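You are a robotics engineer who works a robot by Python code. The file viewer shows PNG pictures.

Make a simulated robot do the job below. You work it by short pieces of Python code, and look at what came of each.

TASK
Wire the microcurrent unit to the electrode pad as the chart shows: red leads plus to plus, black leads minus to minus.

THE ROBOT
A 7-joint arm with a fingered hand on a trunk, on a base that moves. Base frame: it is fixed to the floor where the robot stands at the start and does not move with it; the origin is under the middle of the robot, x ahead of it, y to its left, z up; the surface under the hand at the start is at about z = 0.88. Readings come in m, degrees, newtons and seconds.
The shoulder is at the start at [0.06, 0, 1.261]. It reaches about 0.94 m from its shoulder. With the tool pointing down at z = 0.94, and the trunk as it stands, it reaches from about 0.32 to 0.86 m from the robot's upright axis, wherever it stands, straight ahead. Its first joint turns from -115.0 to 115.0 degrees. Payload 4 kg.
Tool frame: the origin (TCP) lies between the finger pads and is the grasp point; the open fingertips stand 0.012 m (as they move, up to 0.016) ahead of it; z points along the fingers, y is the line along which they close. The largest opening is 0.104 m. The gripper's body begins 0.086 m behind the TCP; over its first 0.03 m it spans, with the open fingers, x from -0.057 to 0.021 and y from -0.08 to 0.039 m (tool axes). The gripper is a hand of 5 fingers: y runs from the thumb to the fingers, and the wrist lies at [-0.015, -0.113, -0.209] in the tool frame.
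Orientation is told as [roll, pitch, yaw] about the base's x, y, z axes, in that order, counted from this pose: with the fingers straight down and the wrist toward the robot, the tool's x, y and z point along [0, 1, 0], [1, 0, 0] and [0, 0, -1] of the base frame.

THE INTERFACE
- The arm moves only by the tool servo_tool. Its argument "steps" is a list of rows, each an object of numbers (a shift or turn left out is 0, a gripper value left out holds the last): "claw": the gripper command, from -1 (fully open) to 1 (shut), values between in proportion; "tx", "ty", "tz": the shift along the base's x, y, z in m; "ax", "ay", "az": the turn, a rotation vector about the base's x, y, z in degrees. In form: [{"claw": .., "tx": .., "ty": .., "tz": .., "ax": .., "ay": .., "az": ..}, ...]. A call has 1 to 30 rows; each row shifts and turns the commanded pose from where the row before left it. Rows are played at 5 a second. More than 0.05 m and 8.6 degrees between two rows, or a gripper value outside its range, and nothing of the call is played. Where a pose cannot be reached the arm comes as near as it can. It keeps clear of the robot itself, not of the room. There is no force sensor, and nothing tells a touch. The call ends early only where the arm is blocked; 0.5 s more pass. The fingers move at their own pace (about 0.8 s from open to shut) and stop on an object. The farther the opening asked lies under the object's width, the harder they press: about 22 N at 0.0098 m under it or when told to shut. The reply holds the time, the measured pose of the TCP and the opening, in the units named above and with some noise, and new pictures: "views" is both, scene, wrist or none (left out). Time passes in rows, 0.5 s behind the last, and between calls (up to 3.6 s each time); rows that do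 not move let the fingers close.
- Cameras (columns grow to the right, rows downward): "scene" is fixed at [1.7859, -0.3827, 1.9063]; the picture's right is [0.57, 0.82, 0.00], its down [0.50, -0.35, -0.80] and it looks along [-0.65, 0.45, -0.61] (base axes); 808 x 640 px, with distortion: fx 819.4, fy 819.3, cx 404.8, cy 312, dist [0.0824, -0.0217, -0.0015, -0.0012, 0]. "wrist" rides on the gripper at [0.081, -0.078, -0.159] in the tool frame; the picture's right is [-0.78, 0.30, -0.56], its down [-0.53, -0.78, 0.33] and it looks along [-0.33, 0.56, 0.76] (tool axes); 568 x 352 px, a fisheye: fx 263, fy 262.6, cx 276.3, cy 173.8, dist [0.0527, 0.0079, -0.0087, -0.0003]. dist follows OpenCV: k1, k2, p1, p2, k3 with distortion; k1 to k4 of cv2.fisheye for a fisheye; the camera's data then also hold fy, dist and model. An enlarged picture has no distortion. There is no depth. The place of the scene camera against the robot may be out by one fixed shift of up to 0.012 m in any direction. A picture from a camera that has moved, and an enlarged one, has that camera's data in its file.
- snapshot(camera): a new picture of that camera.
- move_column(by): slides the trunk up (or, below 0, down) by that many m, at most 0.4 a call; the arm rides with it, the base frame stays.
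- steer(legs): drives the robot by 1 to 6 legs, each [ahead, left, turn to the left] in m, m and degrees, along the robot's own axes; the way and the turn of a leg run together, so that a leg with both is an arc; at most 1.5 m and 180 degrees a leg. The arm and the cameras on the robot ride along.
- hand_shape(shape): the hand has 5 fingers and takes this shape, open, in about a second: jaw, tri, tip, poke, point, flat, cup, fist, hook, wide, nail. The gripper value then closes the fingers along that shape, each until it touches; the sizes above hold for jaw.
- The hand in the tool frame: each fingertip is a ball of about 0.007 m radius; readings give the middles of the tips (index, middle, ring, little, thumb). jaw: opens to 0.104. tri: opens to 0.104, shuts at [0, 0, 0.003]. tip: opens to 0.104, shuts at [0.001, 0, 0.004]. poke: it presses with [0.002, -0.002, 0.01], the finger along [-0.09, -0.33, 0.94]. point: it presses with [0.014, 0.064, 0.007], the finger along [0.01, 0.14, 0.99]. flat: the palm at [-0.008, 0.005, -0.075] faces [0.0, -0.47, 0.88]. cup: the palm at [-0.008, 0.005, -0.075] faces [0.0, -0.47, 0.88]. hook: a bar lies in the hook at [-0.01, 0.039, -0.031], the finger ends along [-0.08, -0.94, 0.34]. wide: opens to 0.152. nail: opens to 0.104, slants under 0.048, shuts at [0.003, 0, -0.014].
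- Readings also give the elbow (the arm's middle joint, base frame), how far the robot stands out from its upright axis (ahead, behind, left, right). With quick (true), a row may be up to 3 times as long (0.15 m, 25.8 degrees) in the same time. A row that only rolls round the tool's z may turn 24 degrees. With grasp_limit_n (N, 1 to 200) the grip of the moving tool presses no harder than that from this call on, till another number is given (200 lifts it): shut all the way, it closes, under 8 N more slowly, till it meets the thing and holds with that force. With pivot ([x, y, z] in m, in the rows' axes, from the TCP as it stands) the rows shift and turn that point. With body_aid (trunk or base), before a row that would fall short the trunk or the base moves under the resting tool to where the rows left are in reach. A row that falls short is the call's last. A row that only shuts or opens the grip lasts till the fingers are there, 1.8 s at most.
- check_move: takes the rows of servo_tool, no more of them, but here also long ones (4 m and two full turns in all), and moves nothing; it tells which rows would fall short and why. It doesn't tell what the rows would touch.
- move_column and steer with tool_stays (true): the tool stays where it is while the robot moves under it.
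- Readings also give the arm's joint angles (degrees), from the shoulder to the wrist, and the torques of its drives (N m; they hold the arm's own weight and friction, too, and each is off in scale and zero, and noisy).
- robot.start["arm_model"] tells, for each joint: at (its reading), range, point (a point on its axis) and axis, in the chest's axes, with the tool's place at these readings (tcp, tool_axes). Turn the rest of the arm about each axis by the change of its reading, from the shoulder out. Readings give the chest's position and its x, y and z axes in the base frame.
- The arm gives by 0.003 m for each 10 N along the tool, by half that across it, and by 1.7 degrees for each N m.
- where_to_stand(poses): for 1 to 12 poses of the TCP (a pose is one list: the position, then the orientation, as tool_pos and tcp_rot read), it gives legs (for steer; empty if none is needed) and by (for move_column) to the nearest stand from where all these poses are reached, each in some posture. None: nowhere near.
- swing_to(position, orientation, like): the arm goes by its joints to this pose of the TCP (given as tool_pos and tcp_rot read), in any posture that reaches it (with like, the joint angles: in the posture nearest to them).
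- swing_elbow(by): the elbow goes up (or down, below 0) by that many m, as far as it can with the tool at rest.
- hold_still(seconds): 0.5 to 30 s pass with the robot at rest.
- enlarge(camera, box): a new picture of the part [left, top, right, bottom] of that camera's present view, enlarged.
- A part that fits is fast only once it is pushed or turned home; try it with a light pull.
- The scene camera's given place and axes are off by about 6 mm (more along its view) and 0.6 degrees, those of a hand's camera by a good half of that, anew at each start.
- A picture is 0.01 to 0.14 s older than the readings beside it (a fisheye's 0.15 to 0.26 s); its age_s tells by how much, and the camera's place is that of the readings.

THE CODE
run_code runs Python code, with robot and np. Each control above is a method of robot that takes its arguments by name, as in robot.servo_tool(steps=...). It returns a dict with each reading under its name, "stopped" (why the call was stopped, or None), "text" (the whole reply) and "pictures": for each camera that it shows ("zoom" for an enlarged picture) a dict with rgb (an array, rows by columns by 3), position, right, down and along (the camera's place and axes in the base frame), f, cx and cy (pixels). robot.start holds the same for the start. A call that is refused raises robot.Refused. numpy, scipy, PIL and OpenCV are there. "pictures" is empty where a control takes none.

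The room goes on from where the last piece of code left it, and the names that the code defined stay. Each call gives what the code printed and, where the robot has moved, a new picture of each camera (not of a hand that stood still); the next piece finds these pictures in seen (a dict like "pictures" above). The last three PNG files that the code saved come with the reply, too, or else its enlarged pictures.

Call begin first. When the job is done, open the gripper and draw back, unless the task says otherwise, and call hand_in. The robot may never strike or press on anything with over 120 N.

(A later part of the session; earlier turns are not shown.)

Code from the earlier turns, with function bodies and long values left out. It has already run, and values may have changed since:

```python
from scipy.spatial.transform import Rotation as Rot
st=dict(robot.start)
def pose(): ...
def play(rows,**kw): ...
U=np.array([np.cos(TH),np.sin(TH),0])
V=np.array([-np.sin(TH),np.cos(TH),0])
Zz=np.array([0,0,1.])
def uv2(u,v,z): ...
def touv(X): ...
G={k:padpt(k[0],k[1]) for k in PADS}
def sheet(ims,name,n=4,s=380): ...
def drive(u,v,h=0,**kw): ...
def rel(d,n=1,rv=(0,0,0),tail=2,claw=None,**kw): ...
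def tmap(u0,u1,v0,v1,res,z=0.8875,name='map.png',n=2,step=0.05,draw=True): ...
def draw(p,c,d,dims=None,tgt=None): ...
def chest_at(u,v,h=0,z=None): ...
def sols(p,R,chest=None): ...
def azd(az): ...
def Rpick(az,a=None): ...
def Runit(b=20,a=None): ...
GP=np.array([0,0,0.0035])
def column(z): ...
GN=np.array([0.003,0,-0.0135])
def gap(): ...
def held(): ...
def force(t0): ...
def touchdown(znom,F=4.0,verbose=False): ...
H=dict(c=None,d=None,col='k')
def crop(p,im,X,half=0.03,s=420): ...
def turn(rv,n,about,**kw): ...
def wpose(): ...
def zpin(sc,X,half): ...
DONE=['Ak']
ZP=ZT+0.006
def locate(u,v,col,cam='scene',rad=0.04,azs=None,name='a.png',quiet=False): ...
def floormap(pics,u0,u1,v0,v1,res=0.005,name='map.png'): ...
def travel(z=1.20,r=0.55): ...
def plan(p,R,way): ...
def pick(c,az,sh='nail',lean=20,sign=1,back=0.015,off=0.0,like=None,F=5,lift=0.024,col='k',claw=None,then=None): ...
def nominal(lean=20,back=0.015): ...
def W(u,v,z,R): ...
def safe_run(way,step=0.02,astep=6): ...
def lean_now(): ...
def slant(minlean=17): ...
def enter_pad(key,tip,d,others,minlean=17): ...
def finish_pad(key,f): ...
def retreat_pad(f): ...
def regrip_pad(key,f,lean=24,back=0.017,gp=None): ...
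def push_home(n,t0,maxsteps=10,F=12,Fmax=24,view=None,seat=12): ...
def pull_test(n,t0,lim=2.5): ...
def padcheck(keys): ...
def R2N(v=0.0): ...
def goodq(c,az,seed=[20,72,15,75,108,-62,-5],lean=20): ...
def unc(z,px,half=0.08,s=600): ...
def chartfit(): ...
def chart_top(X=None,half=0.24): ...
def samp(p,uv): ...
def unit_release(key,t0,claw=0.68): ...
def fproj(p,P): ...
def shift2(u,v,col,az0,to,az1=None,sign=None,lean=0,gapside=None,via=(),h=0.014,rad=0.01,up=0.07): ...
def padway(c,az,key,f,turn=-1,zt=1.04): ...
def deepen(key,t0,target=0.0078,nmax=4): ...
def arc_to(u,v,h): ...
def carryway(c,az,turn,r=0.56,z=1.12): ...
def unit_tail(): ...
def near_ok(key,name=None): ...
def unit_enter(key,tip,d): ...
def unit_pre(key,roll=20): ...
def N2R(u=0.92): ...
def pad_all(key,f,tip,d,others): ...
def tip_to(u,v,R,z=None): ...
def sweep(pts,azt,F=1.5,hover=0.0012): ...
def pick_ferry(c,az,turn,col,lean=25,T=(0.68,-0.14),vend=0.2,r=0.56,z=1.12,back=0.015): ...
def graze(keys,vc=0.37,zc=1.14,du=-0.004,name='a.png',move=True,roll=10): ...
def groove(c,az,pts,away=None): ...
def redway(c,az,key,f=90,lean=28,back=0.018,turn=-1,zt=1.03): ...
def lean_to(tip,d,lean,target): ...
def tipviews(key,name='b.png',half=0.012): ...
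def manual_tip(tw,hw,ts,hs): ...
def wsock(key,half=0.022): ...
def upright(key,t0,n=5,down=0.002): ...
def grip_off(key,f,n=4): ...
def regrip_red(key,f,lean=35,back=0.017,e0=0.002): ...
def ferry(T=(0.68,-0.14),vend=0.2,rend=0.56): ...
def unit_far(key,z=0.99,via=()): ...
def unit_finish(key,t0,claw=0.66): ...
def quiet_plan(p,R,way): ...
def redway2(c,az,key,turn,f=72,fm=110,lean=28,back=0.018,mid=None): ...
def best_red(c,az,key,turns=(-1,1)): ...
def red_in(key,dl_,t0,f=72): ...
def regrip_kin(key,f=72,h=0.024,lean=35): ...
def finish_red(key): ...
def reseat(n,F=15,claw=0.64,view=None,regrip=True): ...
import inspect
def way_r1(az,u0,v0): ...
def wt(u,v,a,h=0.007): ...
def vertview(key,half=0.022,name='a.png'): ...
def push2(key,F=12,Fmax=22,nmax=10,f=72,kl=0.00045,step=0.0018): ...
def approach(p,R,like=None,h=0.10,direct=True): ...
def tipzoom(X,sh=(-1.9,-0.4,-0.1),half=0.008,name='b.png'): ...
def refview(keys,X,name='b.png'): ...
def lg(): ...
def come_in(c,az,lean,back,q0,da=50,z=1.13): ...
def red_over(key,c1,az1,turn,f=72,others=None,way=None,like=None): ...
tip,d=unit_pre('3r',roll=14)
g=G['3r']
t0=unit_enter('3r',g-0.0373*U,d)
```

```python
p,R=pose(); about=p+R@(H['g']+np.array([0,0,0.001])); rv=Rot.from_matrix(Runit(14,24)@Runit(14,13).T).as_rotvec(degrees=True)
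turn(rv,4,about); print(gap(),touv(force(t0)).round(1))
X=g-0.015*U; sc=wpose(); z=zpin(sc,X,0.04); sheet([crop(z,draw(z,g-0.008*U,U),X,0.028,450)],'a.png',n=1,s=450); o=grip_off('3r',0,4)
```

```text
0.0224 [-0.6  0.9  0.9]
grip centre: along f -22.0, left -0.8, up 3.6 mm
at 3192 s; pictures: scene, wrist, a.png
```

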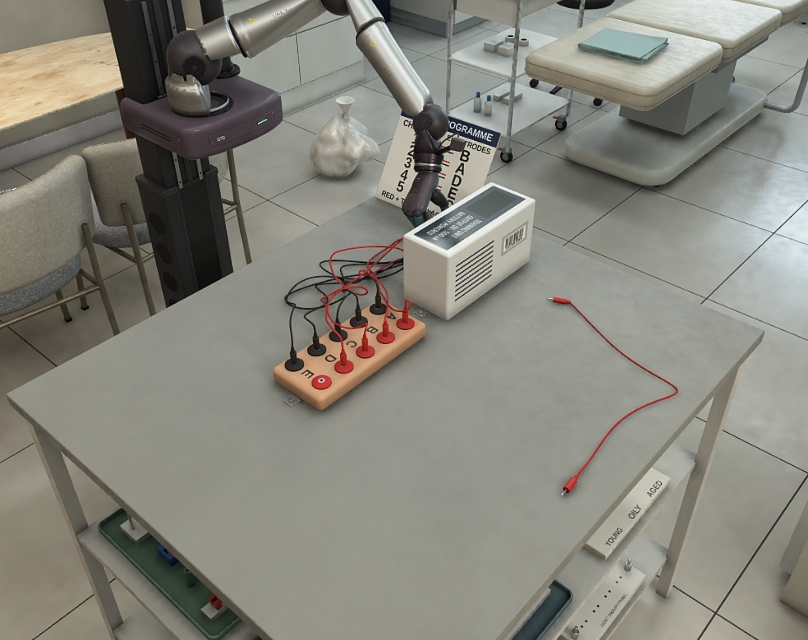

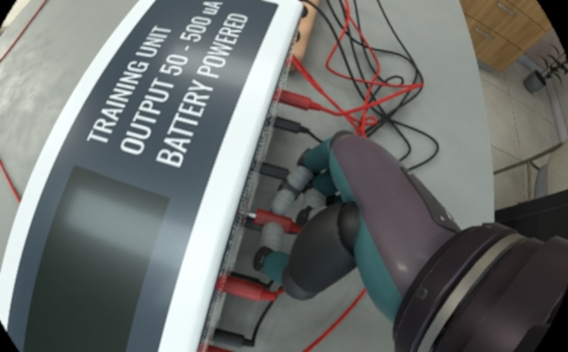

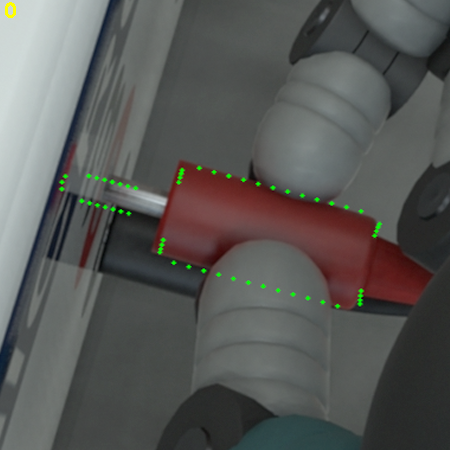

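```python
for i in range(2): rel(0.001*U,1,tail=1); print(touv(force(t0)).round(1),gap())
up_=np.cos(np.radians(14))*Zz-np.sin(np.radians(14))*V
o=grip_off('3r',0,3)
play([{'claw':0.69},{},{}]); rel((0.0003-o@up_)*up_+(-0.0245-o@U)*U,2); play([{'claw':1.0},{},{}],grasp_limit_n=5); o=grip_off('3r',0,4); print(gap())
nominal(24,0.017)
if held() and abs(o[2])<0.002:
    t0=np.array(st['joint torques']); print(unit_finish('3r',t0,claw=0.68)); print(DONE)
```

```text
[-1.4  0.6  1.2] 0.0224
[-3.9  1.1  1.7] 0.0224
grip centre: along f -20.7, left -0.9, up 0.5 mm
grip centre: along f -22.0, left -1.0, up 2.1 mm
0.0226
at 3201 s; pictures: scene, wrist
```

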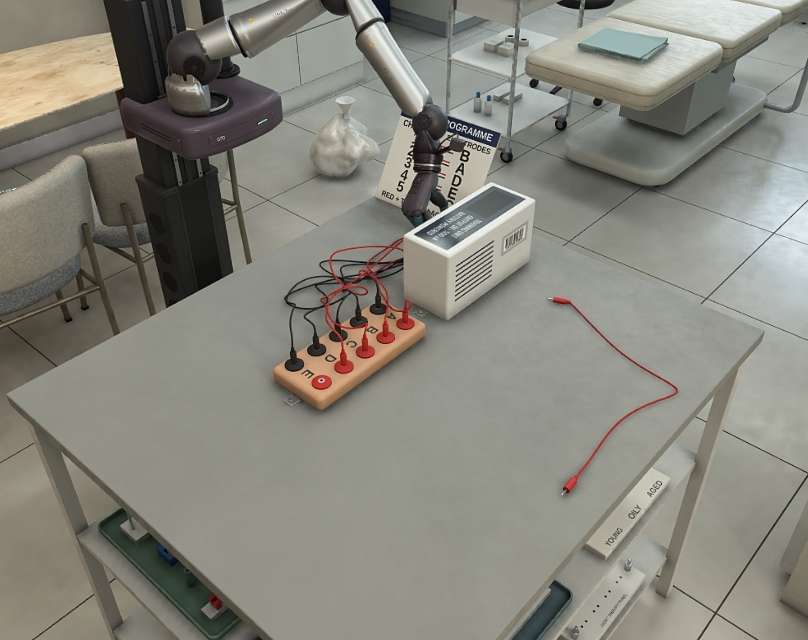

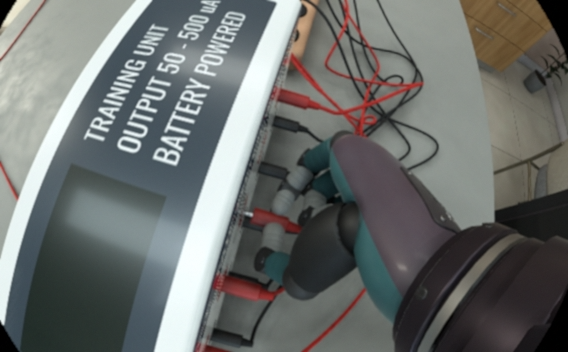

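```python
play([{'claw':0.69},{},{}]); rel(-0.002*up_-0.002*U,2); play([{'claw':1.0},{},{}],grasp_limit_n=5); o=grip_off('3r',0,4); print(gap())
sc=wpose(); z=zpin(sc,X,0.04); sheet([crop(z,draw(z,g-0.007*U,U),X,0.028,450)],'c.png',n=1,s=450)
if held() and abs(o[2])<0.0025:
    t0=np.array(st['joint torques']); print(unit_finish('3r',t0,claw=0.68)); print(DONE)
```

```text
grip centre: along f -25.1, left -1.2, up -0.0 mm
0.021699999999999997
push [(1.7, 4.6, 21.0), (2.3, 7.2, 21.0), (2.9, 10.2, 21.5), (3.1, 12.4, 22.1), (3.8, 14.6, 22.4), (5.8, 16.0, 22.4), (10.3, 10.0, 22.4), 'snap', (10.5, 12.8, 22.4), (10.7, 15.1, 22.4)]
[-15.1   1.7   5.2]
pull [(-0.1, 11.8), (-0.4, 9.1), (-0.8, 7.1), (-1.8, 4.0), (-2.5, 0.4), (-2.8, -1.4), (-2.8, -4.7)] gap 0.0205
   pnp 4r rot [-0.01  0.   -0.02] shift [-1.1 -2.1  0. ] res 0.00
3r shoulder gap -0.0 mm miss 0.1 ['27/40+0']
(np.True_, -0.028301492006253322)
['Ak', '2k', 'Bk', '1k', 'Ck', '5k', 'Dk', '3k', 'Ek', '4k', 'Ar', '2r', 'Br', '1r', 'Cr', '5r', 'Dr', '3r']
at 3222 s; pictures: scene, wrist, c.png, b.png, a.png
```

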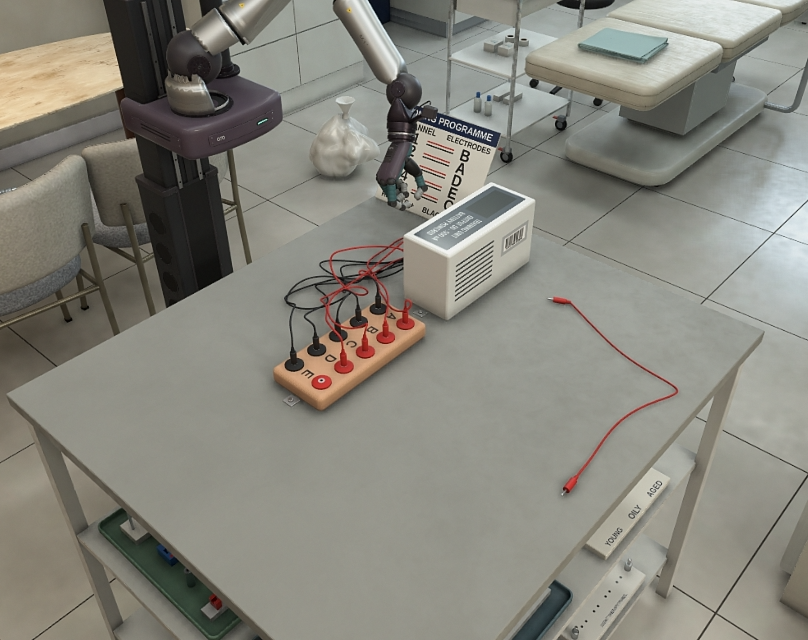

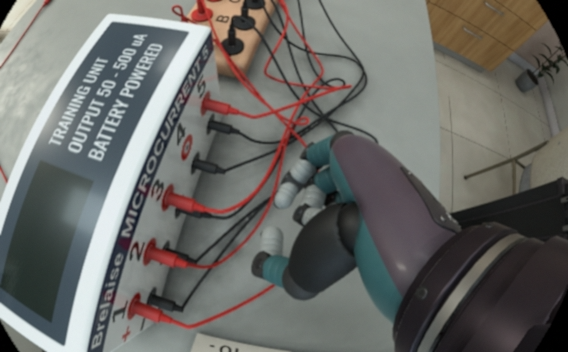

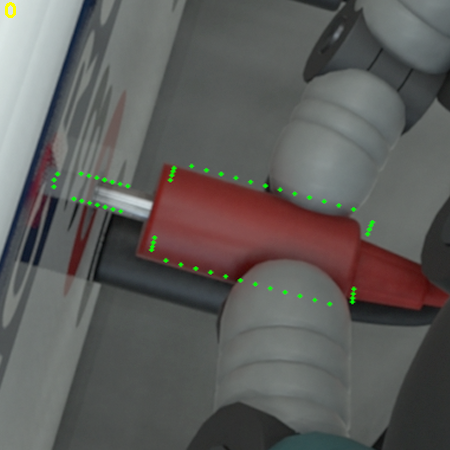

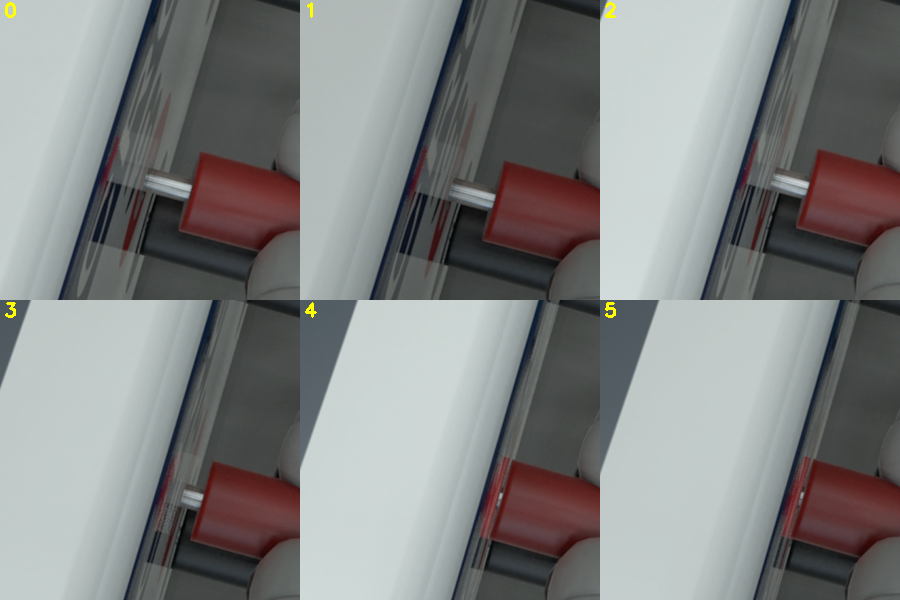

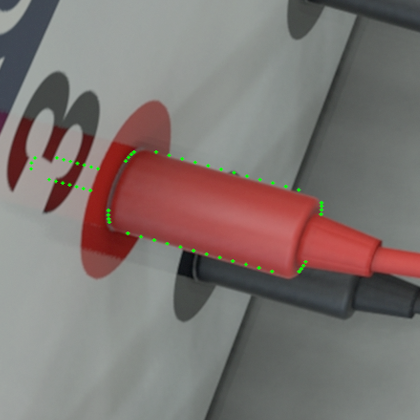

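```python
rel(0.05*Zz,3); graze(['1r','2r','3r','5r'],vc=0.38,zc=1.19,du=-0.006)
```

```text
t 3224.6 uvz [0.6957 0.3343 1.0069] rot [12.0, 9.9, -76.5] open 0.0159 q [-49.6, 60.1, -45.2, 83.5, 12.0, 47.7, 109.1]
cam [0.7426 0.3827 1.1967]
at 3225 s; pictures: scene, wrist, a.png
```

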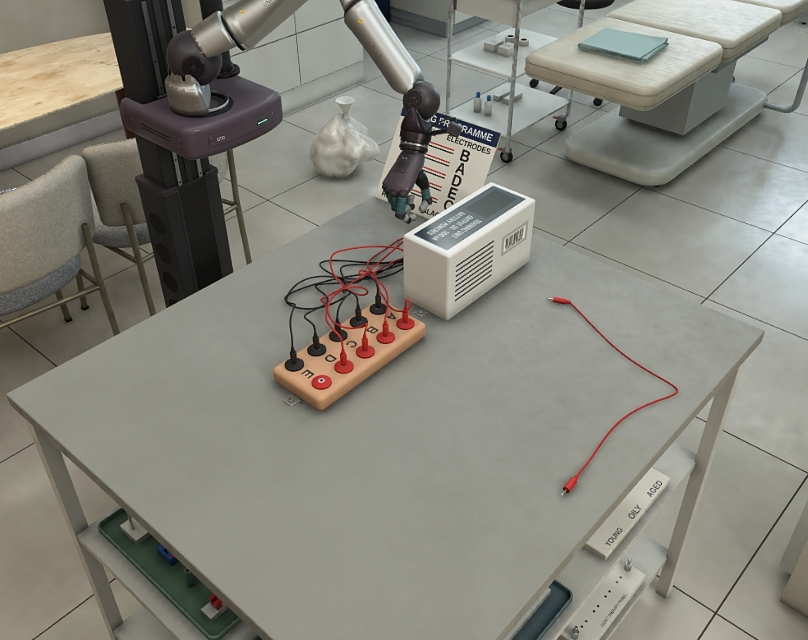

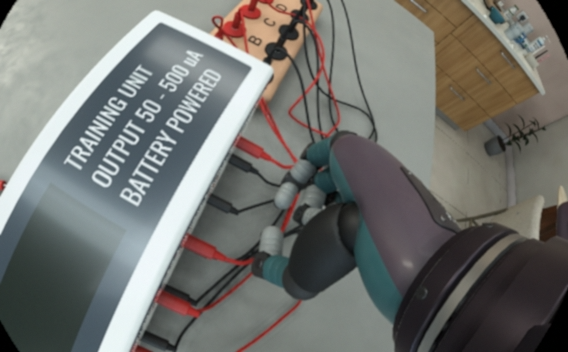

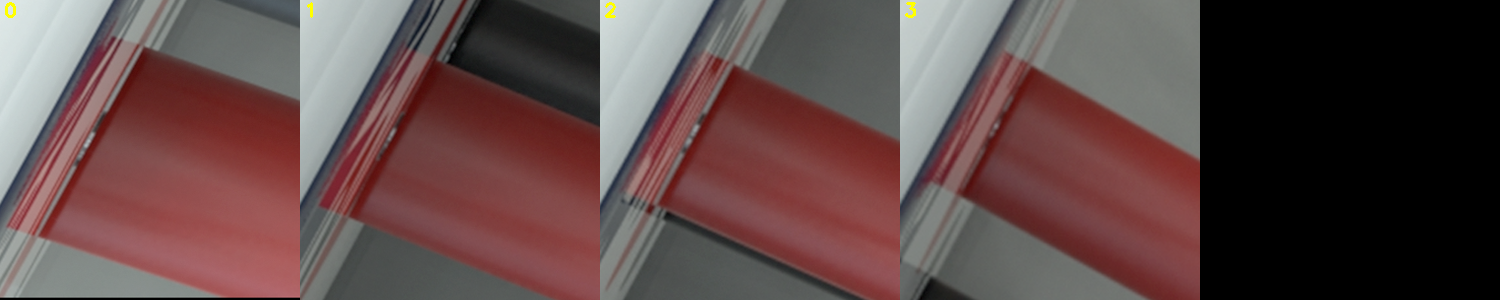

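```python
rel(0.10*Zz-0.06*U,4); N2R(1.25)
c,az,sc=locate(1.282,0.02,'r','scene',0.02,azs=-88+np.arange(-20,21,4))
R=Rpick(az,0)
wayA=[wt(1.275,-0.08,az-5,0.012),wt(1.26,-0.22,az-25,0.012),wt(1.22,-0.30,az-60,0.012),wt(1.17,-0.32,-175,0.012)]
like=plan(c-0.013*azd(az)-R@GP,R,wayA)
```

```text
t 3230.7 uvz [0.5864 0.2192 1.1994] rot [0.0, 0.0, 13.9] open 0.0159 q [0.9, 4.0, -2.1, 117.8, 6.3, 21.4, -8.4]
base [ 0.072 -0.803 93.9  ] out [0.554, 0.276, 0.276, 0.276]
base [ 1.266 -0.786 90.2  ] out [0.554, 0.276, 0.276, 0.276]
base [ 1.249 -0.765 90.   ] out [0.555, 0.276, 0.276, 0.276]
scene plug mid [1.2811 0.023 ] az -86.2 score 1.30 err 0.08
at 3248 s; pictures: scene, wrist, a.png
```

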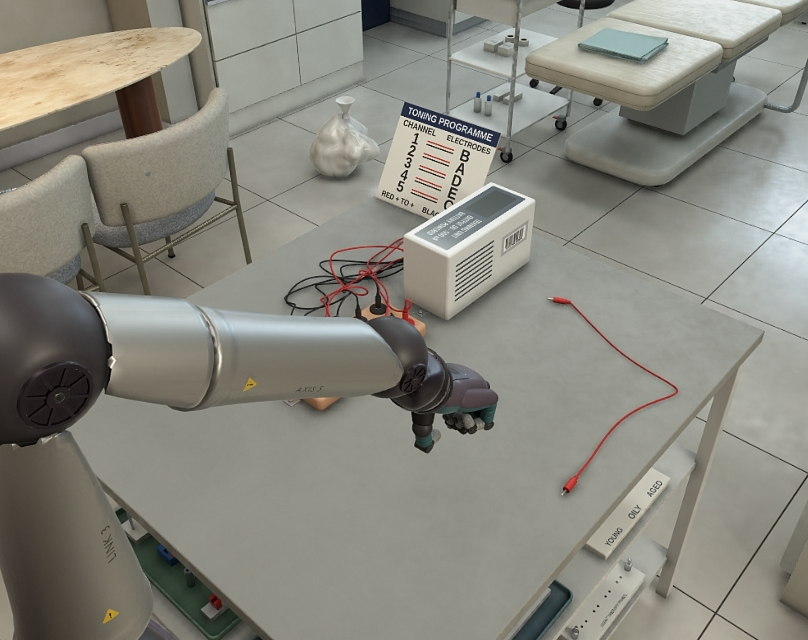

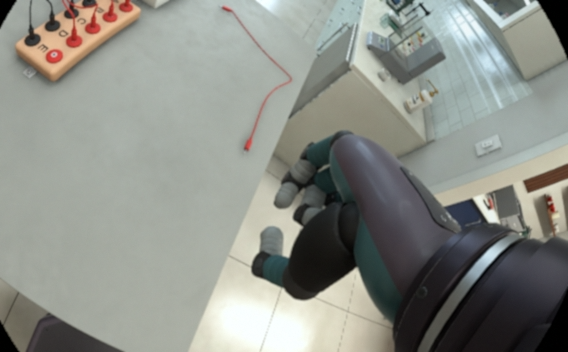

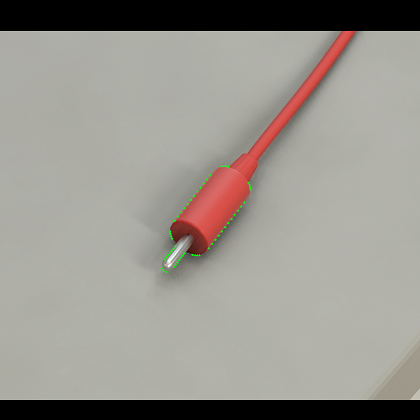

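```python
for sg,ln in ((1,-15),(1,-25),(-1,10),(-1,20),(-1,25)):
    a0=az if sg>0 else az+180; R=Rpick(a0,ln); X=c-0.013*azd(az)
    w=[(uv2(1.275,-0.08,ZP+0.014)-R@GP,R),(uv2(1.26,-0.25,ZP+0.014)-R@GP,R)]
    print(sg,ln,quiet_plan(X-R@GP,R,w))
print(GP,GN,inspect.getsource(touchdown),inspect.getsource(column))
```

```text
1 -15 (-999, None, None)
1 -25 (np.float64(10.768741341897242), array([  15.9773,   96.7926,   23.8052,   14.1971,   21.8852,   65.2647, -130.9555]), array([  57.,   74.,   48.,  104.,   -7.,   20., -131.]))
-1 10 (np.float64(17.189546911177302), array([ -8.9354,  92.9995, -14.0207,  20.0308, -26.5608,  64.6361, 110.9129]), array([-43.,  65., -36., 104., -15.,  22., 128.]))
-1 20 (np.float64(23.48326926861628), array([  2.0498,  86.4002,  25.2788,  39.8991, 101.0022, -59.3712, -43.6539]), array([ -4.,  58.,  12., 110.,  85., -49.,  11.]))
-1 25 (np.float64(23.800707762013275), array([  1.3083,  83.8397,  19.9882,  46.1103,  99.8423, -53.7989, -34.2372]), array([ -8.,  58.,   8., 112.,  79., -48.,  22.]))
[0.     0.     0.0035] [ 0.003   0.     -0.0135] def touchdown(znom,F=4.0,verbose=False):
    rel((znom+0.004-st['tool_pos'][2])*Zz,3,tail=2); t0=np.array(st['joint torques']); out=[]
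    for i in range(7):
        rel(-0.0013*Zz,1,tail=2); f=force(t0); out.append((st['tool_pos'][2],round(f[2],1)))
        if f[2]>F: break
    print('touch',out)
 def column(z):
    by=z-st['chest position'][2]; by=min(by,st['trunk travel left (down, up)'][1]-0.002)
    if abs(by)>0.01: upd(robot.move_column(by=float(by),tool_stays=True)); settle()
at 3248 s; pictures: none, as the robot has not moved
```

```python
def wn(u,v,a,h=0.024,lean=22): R=Rpick(a,lean); return (uv2(u,v,ZP+h)-R@GN,R)
a0=az+180
wayA=[wn(1.275,-0.10,a0),wn(1.26,-0.24,72),wn(1.22,-0.305,38),wn(1.17,-0.32,15)]
R=Rpick(a0,22); like=plan(c-0.013*azd(az)-R@GN,R,wayA)
if like is not None:
    ok=pick(c,az,'nail',22,-1,back=0.013,col='r',like=like); print(ok)
    if ok: ok=safe_run(wayA,step=0.02); print(ok,gap())
```

```text
plan 24 [  1.  88.  24.  39. 100. -57. -41.] [  2.  75.  37.  81. 134. -85.  44.] 30 0.0 1.32
plan 12 [ -27.  107.  -89.   39. -118.  -51.  -82.] [ -59.   89.  -60.   81. -133.  -86.  -17.] 29 0.0 1.16
t 3251.1 uvz [1.2806 0.0253 1.1798] rot [22.1, 0.1, 17.4] open 0.0159 q [6.7, 59.3, 35.3, 46.3, 107.0, -75.1, -58.9]
t 3253.2 uvz [1.282  0.0251 0.9732] rot [22.0, -0.1, 17.1] open 0.0159 q [5.4, 76.1, 29.9, 48.8, 98.6, -62.9, -42.7]
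t 3255.2 uvz [1.2834 0.0011 0.9185] rot [22.0, -0.2, 17.5] open 0.0219 q [5.8, 78.6, 27.5, 54.1, 94.9, -58.8, -35.1]
nothing of that colour
wrist plug mid [1.281  0.0203] az -86.3 score 1.30 err 0.06
t 3256.7 uvz [1.2807 0.0215 0.8888] rot [22.0, -0.2, 16.9] open 0.0219 q [3.4, 86.0, 28.1, 42.6, 95.8, -59.4, -39.4]
touch [(0.8749, np.float64(-1.5)), (0.8746, np.float64(-1.6)), (0.8742, np.float64(1.8)), (0.8742, np.float64(2.5)), (0.8746, np.float64(6.0))]
gap 0.0251 0.0231 open 0.0069
True
t 3273.2 uvz [ 1.1733 -0.3194  0.8965] rot [22.3, 0.4, -61.3] open 0.0068 q [-0.1, 73.3, 33.8, 81.4, 136.0, -83.1, 43.5]
True 0.0231
at 3273 s; pictures: scene, wrist, w.png
```

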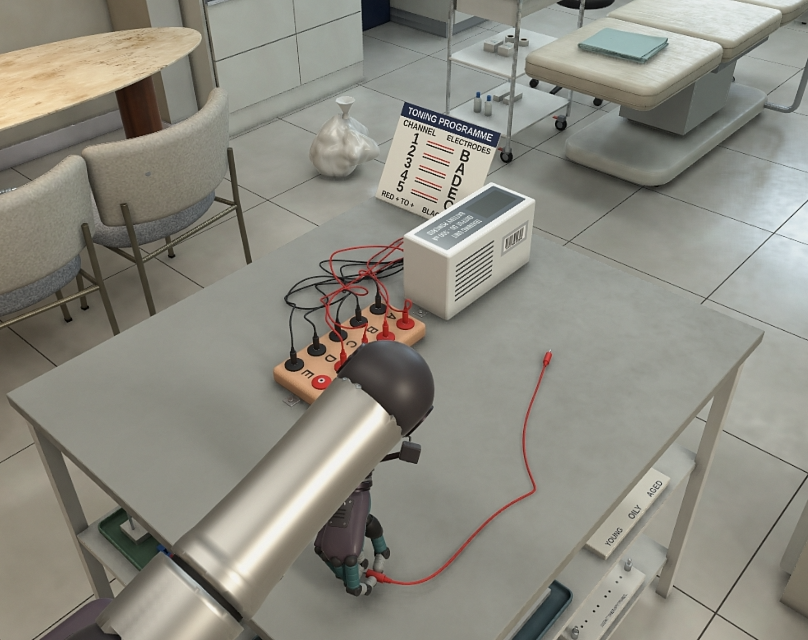

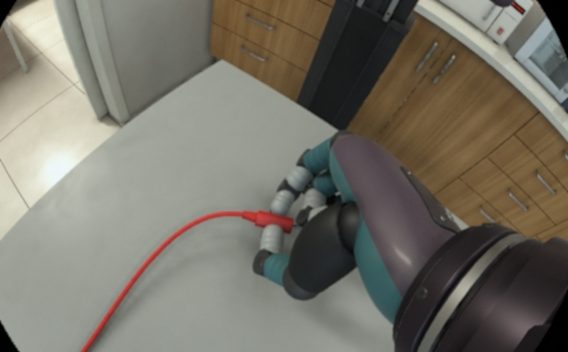

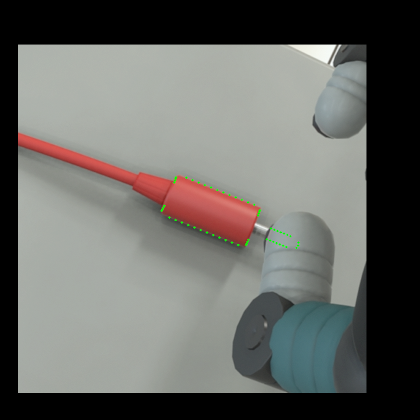

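```python
rel(0.012*Zz+0.02*V,2)
drive(0.98,-0.785,90); print(touv(pose()[0]),gap())
if held(): drive(0.74,-0.785,90); print(touv(pose()[0]),gap())
```

```text
base [ 0.98  -0.785 90.2  ] out [0.615, 0.276, 0.277, 0.276]
[ 0.902  -0.3182  0.9089] 0.0231
base [ 0.741 -0.784 89.8  ] out [0.615, 0.276, 0.276, 0.276]
[ 0.6639 -0.3178  0.9095] 0.0231
at 3278 s; pictures: scene, wrist
```

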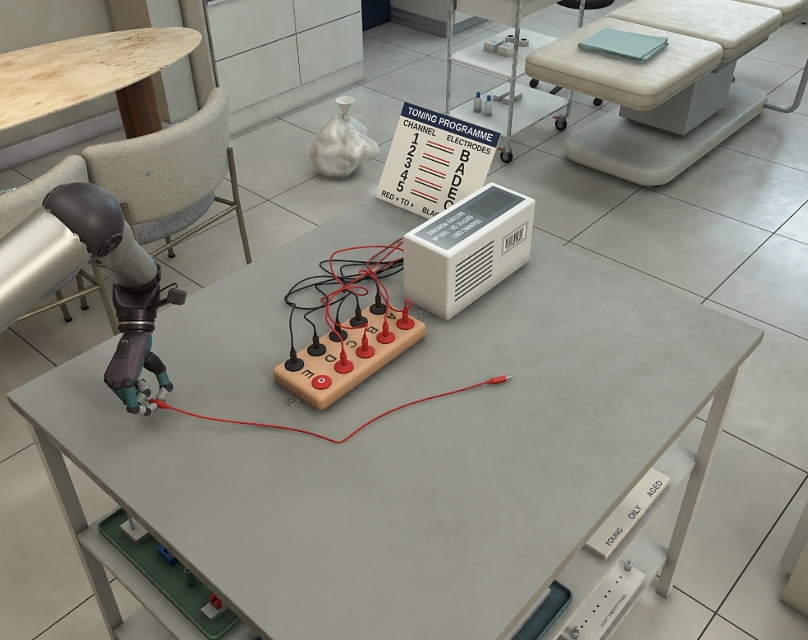

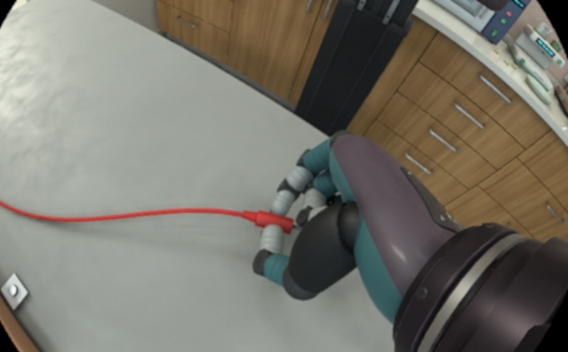

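```python
drive(0.60,-0.785,90); print(touv(pose()[0]),gap())
tmap(0.42,1.2,-0.46,0.2,0.001)
```

```text
base [ 0.596 -0.783 90.1  ] out [0.615, 0.276, 0.276, 0.276]
[ 0.5229 -0.3186  0.9093] 0.0231
at 3280 s; pictures: scene, wrist, map.png
```

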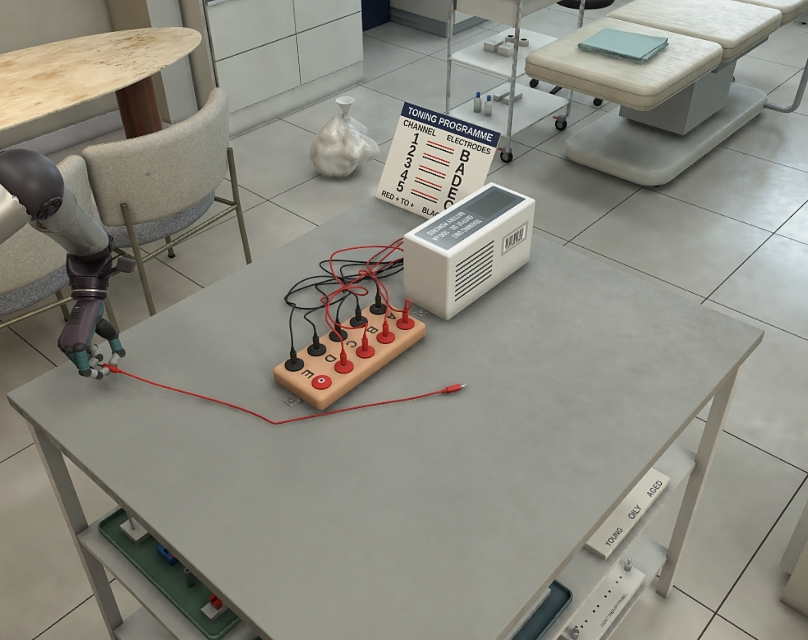

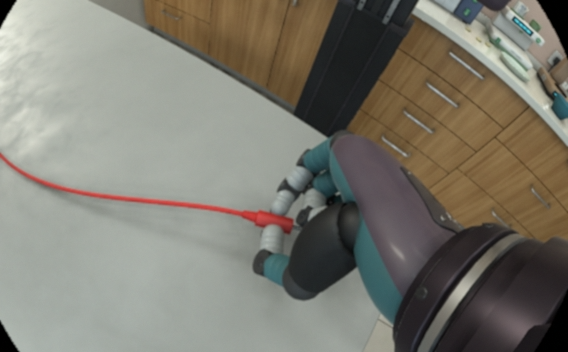

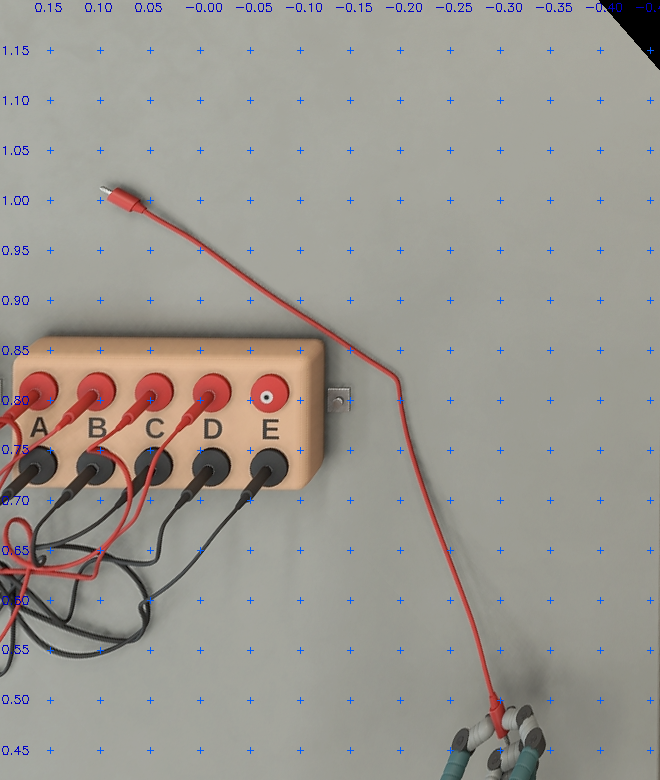

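```python
c2,az2,sc=locate(1.002,0.077,'r','scene',0.015,azs=62+np.arange(-20,21,4))
for ub in (0.80,0.88,0.95):
    ch=chest_at(ub,-0.762,90)
    for dv in (0,-0.03,-0.06):
        R=Rpick(az2,28); ss=sols(c2+dv*V+0.6*dv*U-0.018*azd(az2)-R@GN,R,ch); print(ub,dv,[(np.round(q).tolist(),round(m)) for q,m,e in ss][:2])
```

```text
scene plug mid [1.0006 0.0769] az 62.1 score 1.30 err 0.09
0.8 0 []
0.8 -0.03 []
0.8 -0.06 []
0.88 0 []
0.88 -0.03 []
0.88 -0.06 []
0.95 0 []
0.95 -0.03 []
0.95 -0.06 []
at 3280 s; pictures: a.png
```

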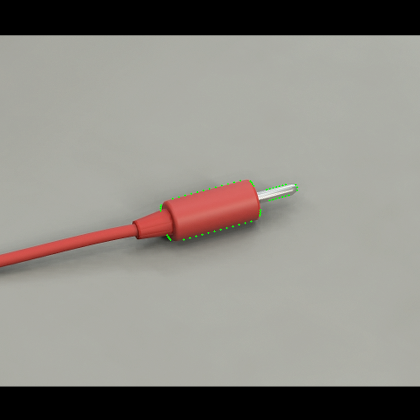

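```python
rel((0.8775-st['tool_pos'][2])*Zz+0.01*U,5); play([{'claw':0.58},{},{}]); rel(0.08*Zz,4)
travel(r=0.5); drive(0.95,-0.79,90); drive(0.95,-0.765,90)
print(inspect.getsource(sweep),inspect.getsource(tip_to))
tmap(0.42,1.2,-0.46,0.2,0.001)
```

```text
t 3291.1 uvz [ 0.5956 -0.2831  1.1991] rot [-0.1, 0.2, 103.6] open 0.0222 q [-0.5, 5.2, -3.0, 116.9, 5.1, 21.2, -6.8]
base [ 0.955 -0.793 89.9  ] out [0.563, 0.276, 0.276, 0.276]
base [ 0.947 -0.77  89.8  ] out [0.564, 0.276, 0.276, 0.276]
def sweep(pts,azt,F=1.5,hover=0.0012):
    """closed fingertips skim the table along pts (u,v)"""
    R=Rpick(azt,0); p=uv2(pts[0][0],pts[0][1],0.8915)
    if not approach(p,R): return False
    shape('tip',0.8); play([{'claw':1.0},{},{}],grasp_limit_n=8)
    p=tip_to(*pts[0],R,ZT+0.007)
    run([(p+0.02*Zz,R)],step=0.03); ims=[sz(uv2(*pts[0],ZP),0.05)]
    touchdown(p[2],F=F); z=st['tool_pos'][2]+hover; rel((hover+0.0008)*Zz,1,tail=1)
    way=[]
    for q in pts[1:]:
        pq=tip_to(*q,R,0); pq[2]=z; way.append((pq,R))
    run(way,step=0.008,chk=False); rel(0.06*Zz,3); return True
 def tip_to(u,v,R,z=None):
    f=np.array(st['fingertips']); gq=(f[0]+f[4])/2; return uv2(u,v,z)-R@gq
at 3295 s; pictures: scene, wrist, map.png
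```

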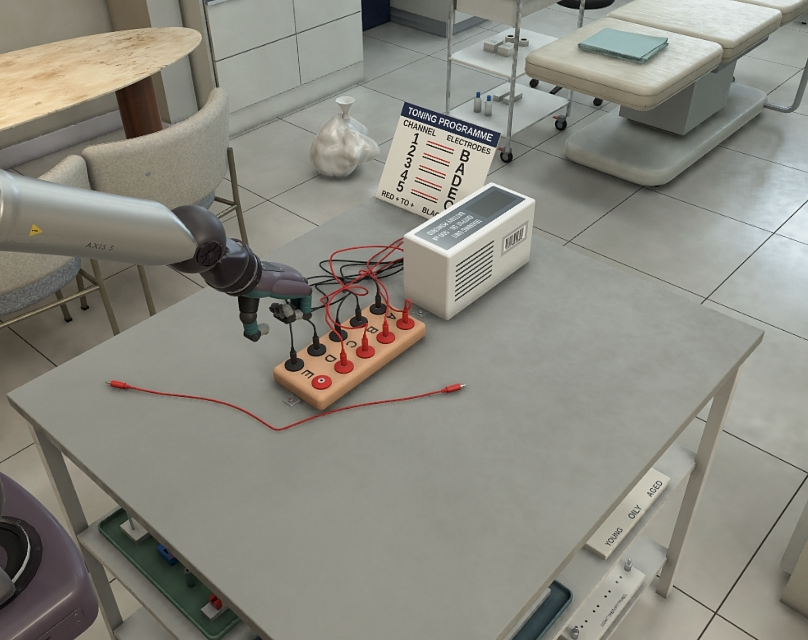

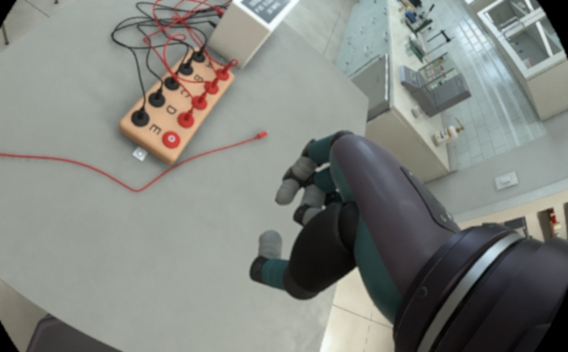

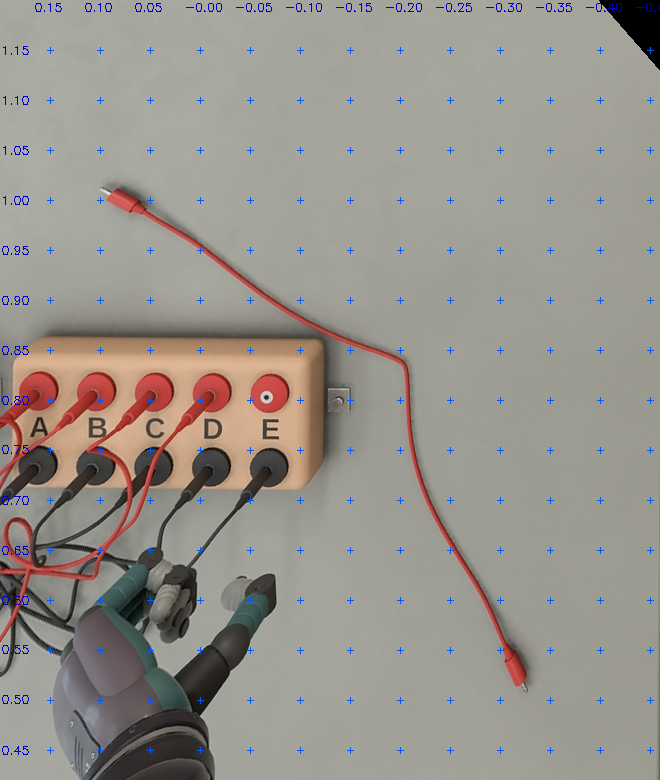

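```python
ok=sweep([(0.935,0.005),(0.975,-0.04),(1.015,-0.14),(1.035,-0.24)],180,hover=0.0003); print(ok)
travel(r=0.42,z=1.25); tmap(0.42,1.2,-0.46,0.2,0.001)
```

```text
t 3298.5 uvz [0.9363 0.0034 0.9927] rot [0.1, 0.2, 103.7] open 0.0222 q [-0.6, 62.2, -1.6, 63.8, 4.7, 17.1, -3.9]
t 3304.9 uvz [0.9356 0.0036 0.91  ] rot [-0.5, 0.0, 103.2] open 0.0 q [-1.1, 72.0, -2.1, 60.2, 4.7, 10.7, -3.2]
touch [(0.8952, np.float64(1.1)), (0.8932, np.float64(0.8)), (0.8924, np.float64(1.6))]
t 3317.5 uvz [ 1.0357 -0.2406  0.8941] rot [0.1, -0.3, 103.7] open 0.0 q [27.5, 56.6, 12.5, 112.1, -10.2, -22.9, -13.4]
True
t 3324.3 uvz [ 0.9488 -0.3497  1.2494] rot [-0.1, 0.2, 103.3] open 0.0 q [4.7, -13.8, 1.0, 125.2, 4.4, 31.9, -6.4]
at 3324 s; pictures: scene, wrist, map.png
```

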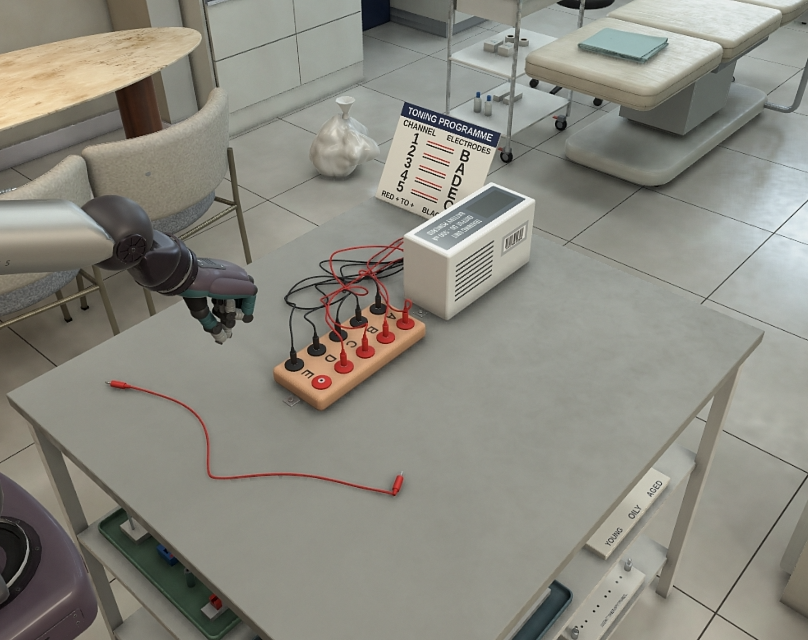

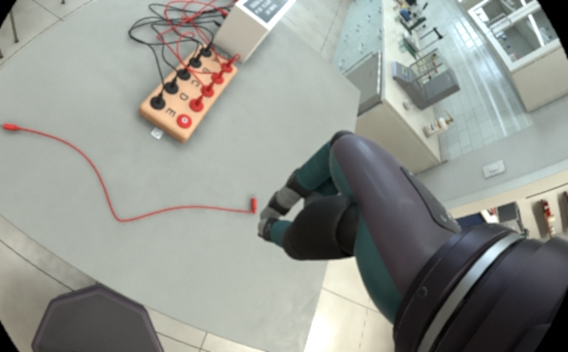

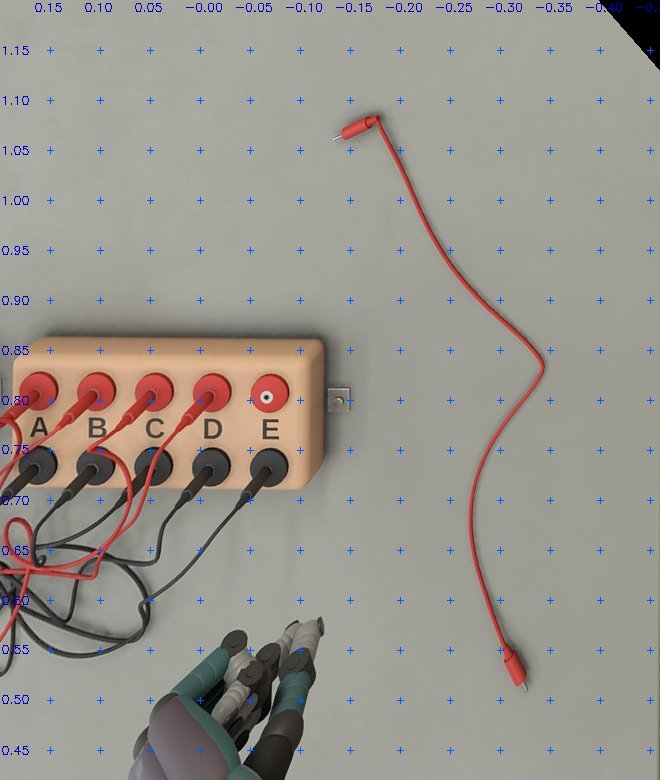

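```python
c,az,sc=locate(1.073,-0.155,'r','scene',0.015,azs=115+np.arange(-20,21,4))
way=redway2(c,az,'Er',-1,fm=100,mid=(0.94,-0.20))
R=Rpick(az,28); print(quiet_plan(c-0.018*azd(az)-R@GN,R,way))
```

```text
scene plug mid [ 1.0724 -0.1564] az 115.9 score 1.30 err 0.08
(np.float64(24.91729009491067), array([  8.808 ,  65.8996,  -1.3785, 100.2656,  29.0954, -32.1077,  33.6051]), array([-10.,  60.,  -5.,  96., -24., -43., -54.]))
at 3324 s; pictures: a.png
```

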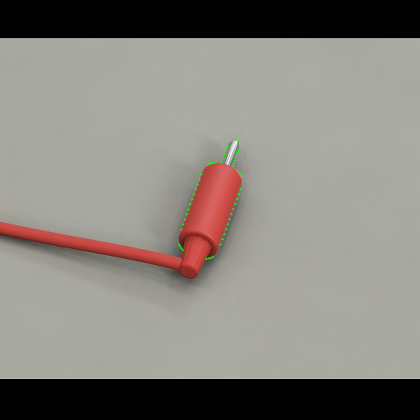

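```python
ok=red_over('Er',c,az,-1,way=way); print(ok,gap(),st['elbow'])
```

```text
plan 25 [  9.  66.  -1. 100.  29. -32.  34.] [-10.  60.  -5.  96. -24. -43. -54.] 30 0.0 1.42
plan 23 [-11.  70. -25. 100.  12. -25.  72.] [-12.  60.  -6.  96. -24. -44. -53.] 30 0.0 1.37
t 3327.9 uvz [ 1.0721 -0.158   1.1799] rot [28.0, -0.2, 39.5] open 0.0 q [-34.5, 32.9, -57.7, 106.9, 47.4, 13.8, 23.7]
t 3330.6 uvz [ 1.0767 -0.1573  0.9734] rot [27.9, 0.4, 39.4] open 0.0 q [8.2, 49.5, -3.2, 107.2, 35.8, -22.9, 25.4]
t 3335.0 uvz [ 1.0844 -0.1796  0.9194] rot [28.0, 0.0, 39.5] open 0.0208 q [13.2, 57.2, 1.1, 108.2, 27.7, -32.3, 30.8]
nothing of that colour
wrist plug mid [ 1.0716 -0.1585] az 115.6 score 1.25 err 0.05
t 3336.4 uvz [ 1.0695 -0.1595  0.888 ] rot [27.9, -0.1, 39.1] open 0.0208 q [10.2, 62.9, 0.7, 102.6, 31.6, -32.7, 30.0]
touch [(0.8763, np.float64(1.4)), (0.875, np.float64(3.2)), (0.8739, np.float64(2.0)), (0.8735, np.float64(5.8))]
gap 0.0227 0.0222 open 0.0068
t 3358.3 uvz [ 0.8388 -0.0691  0.9749] rot [-56.7, -0.1, 175.8] open 0.0049 q [-41.0, 74.1, -46.3, 96.1, -20.8, -56.0, -15.2]
front [15.1 -2.9  0.5] lean 30.0 side -2.9 back 17.5 off [-3.   0.1  5.2] skew 0.6 ['6/22+0', '15/16+0'] gap 0.0202
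   tip-socket uvz mm [ 6.  13.4 25.3] axis [ 0.029 -0.069 -0.997] skew 0.9 [(None, None), ('Er', array([-0.,  0.,  0.]))]
front [14.6 -2.  -3.8] lean 28.0 side -5.0 back 14.7 off [-1.4  1.4  2.9] skew 1.2 ['7/24+0', '16/21+0'] gap 0.0202
   tip-socket uvz mm [ 1.9 -3.3 13.3] axis [ 0.053 -0.114 -0.992] skew 1.2 [(None, None), ('Er', array([-0. ,  0. ,  0.1]))]
True 0.0202 [0.8056, -0.2743, 1.326]
at 3360 s; pictures: scene, wrist, w.png, a.png, b.png
```

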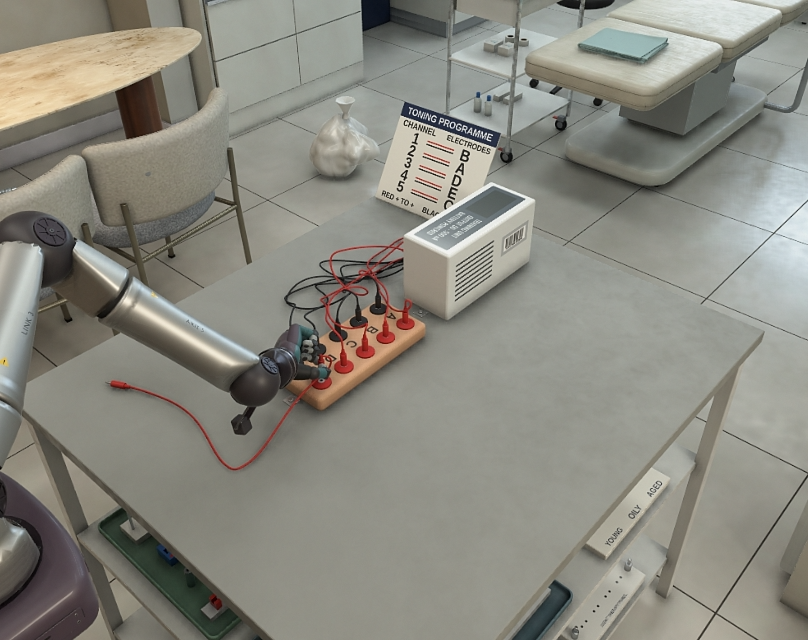

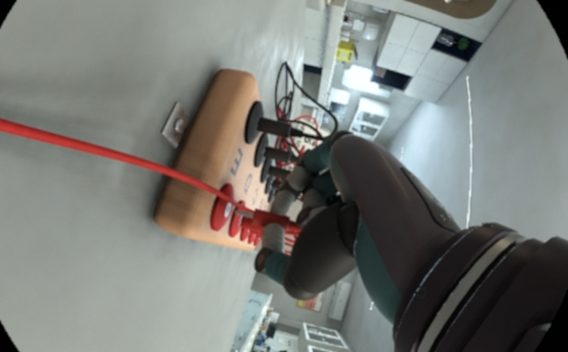

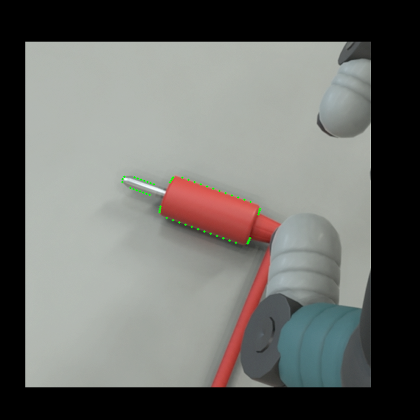

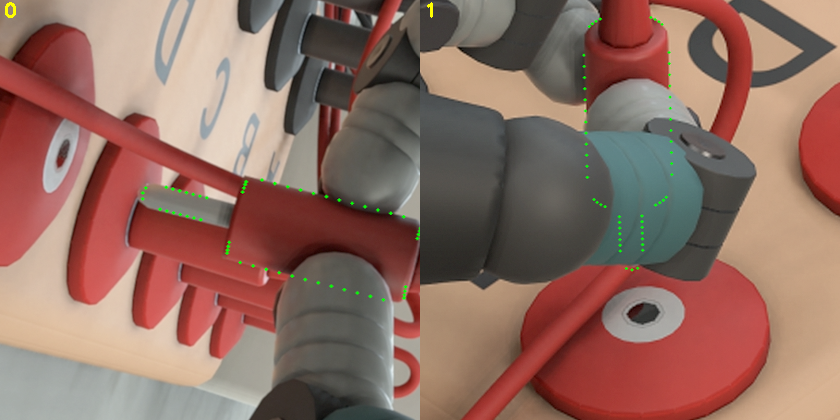

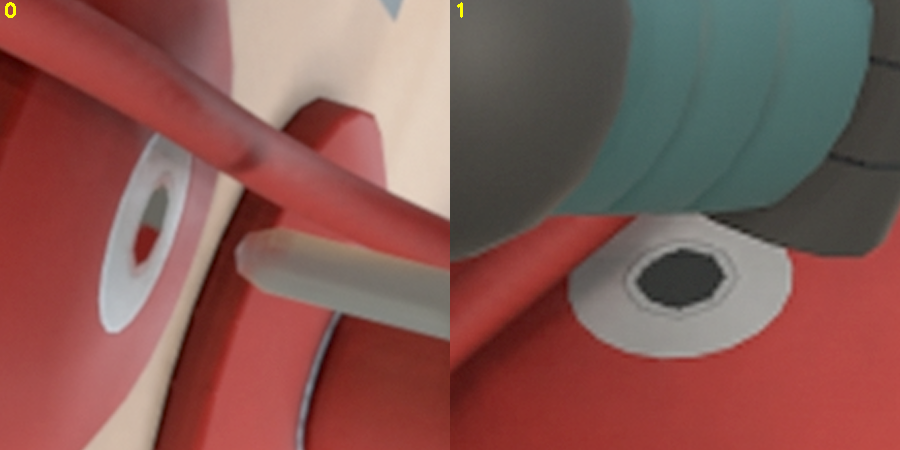

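```python
t0=np.array(st['joint torques'])
rel(-0.0025*Zz,2,tail=3); tipviews('Er'); print(touv(force(t0)).round(1),gap()); vertview('Er')
```

```text
[-0.1  2.2 -1.7] 0.0202
at 3361 s; pictures: scene, wrist, b.png, a.png
```

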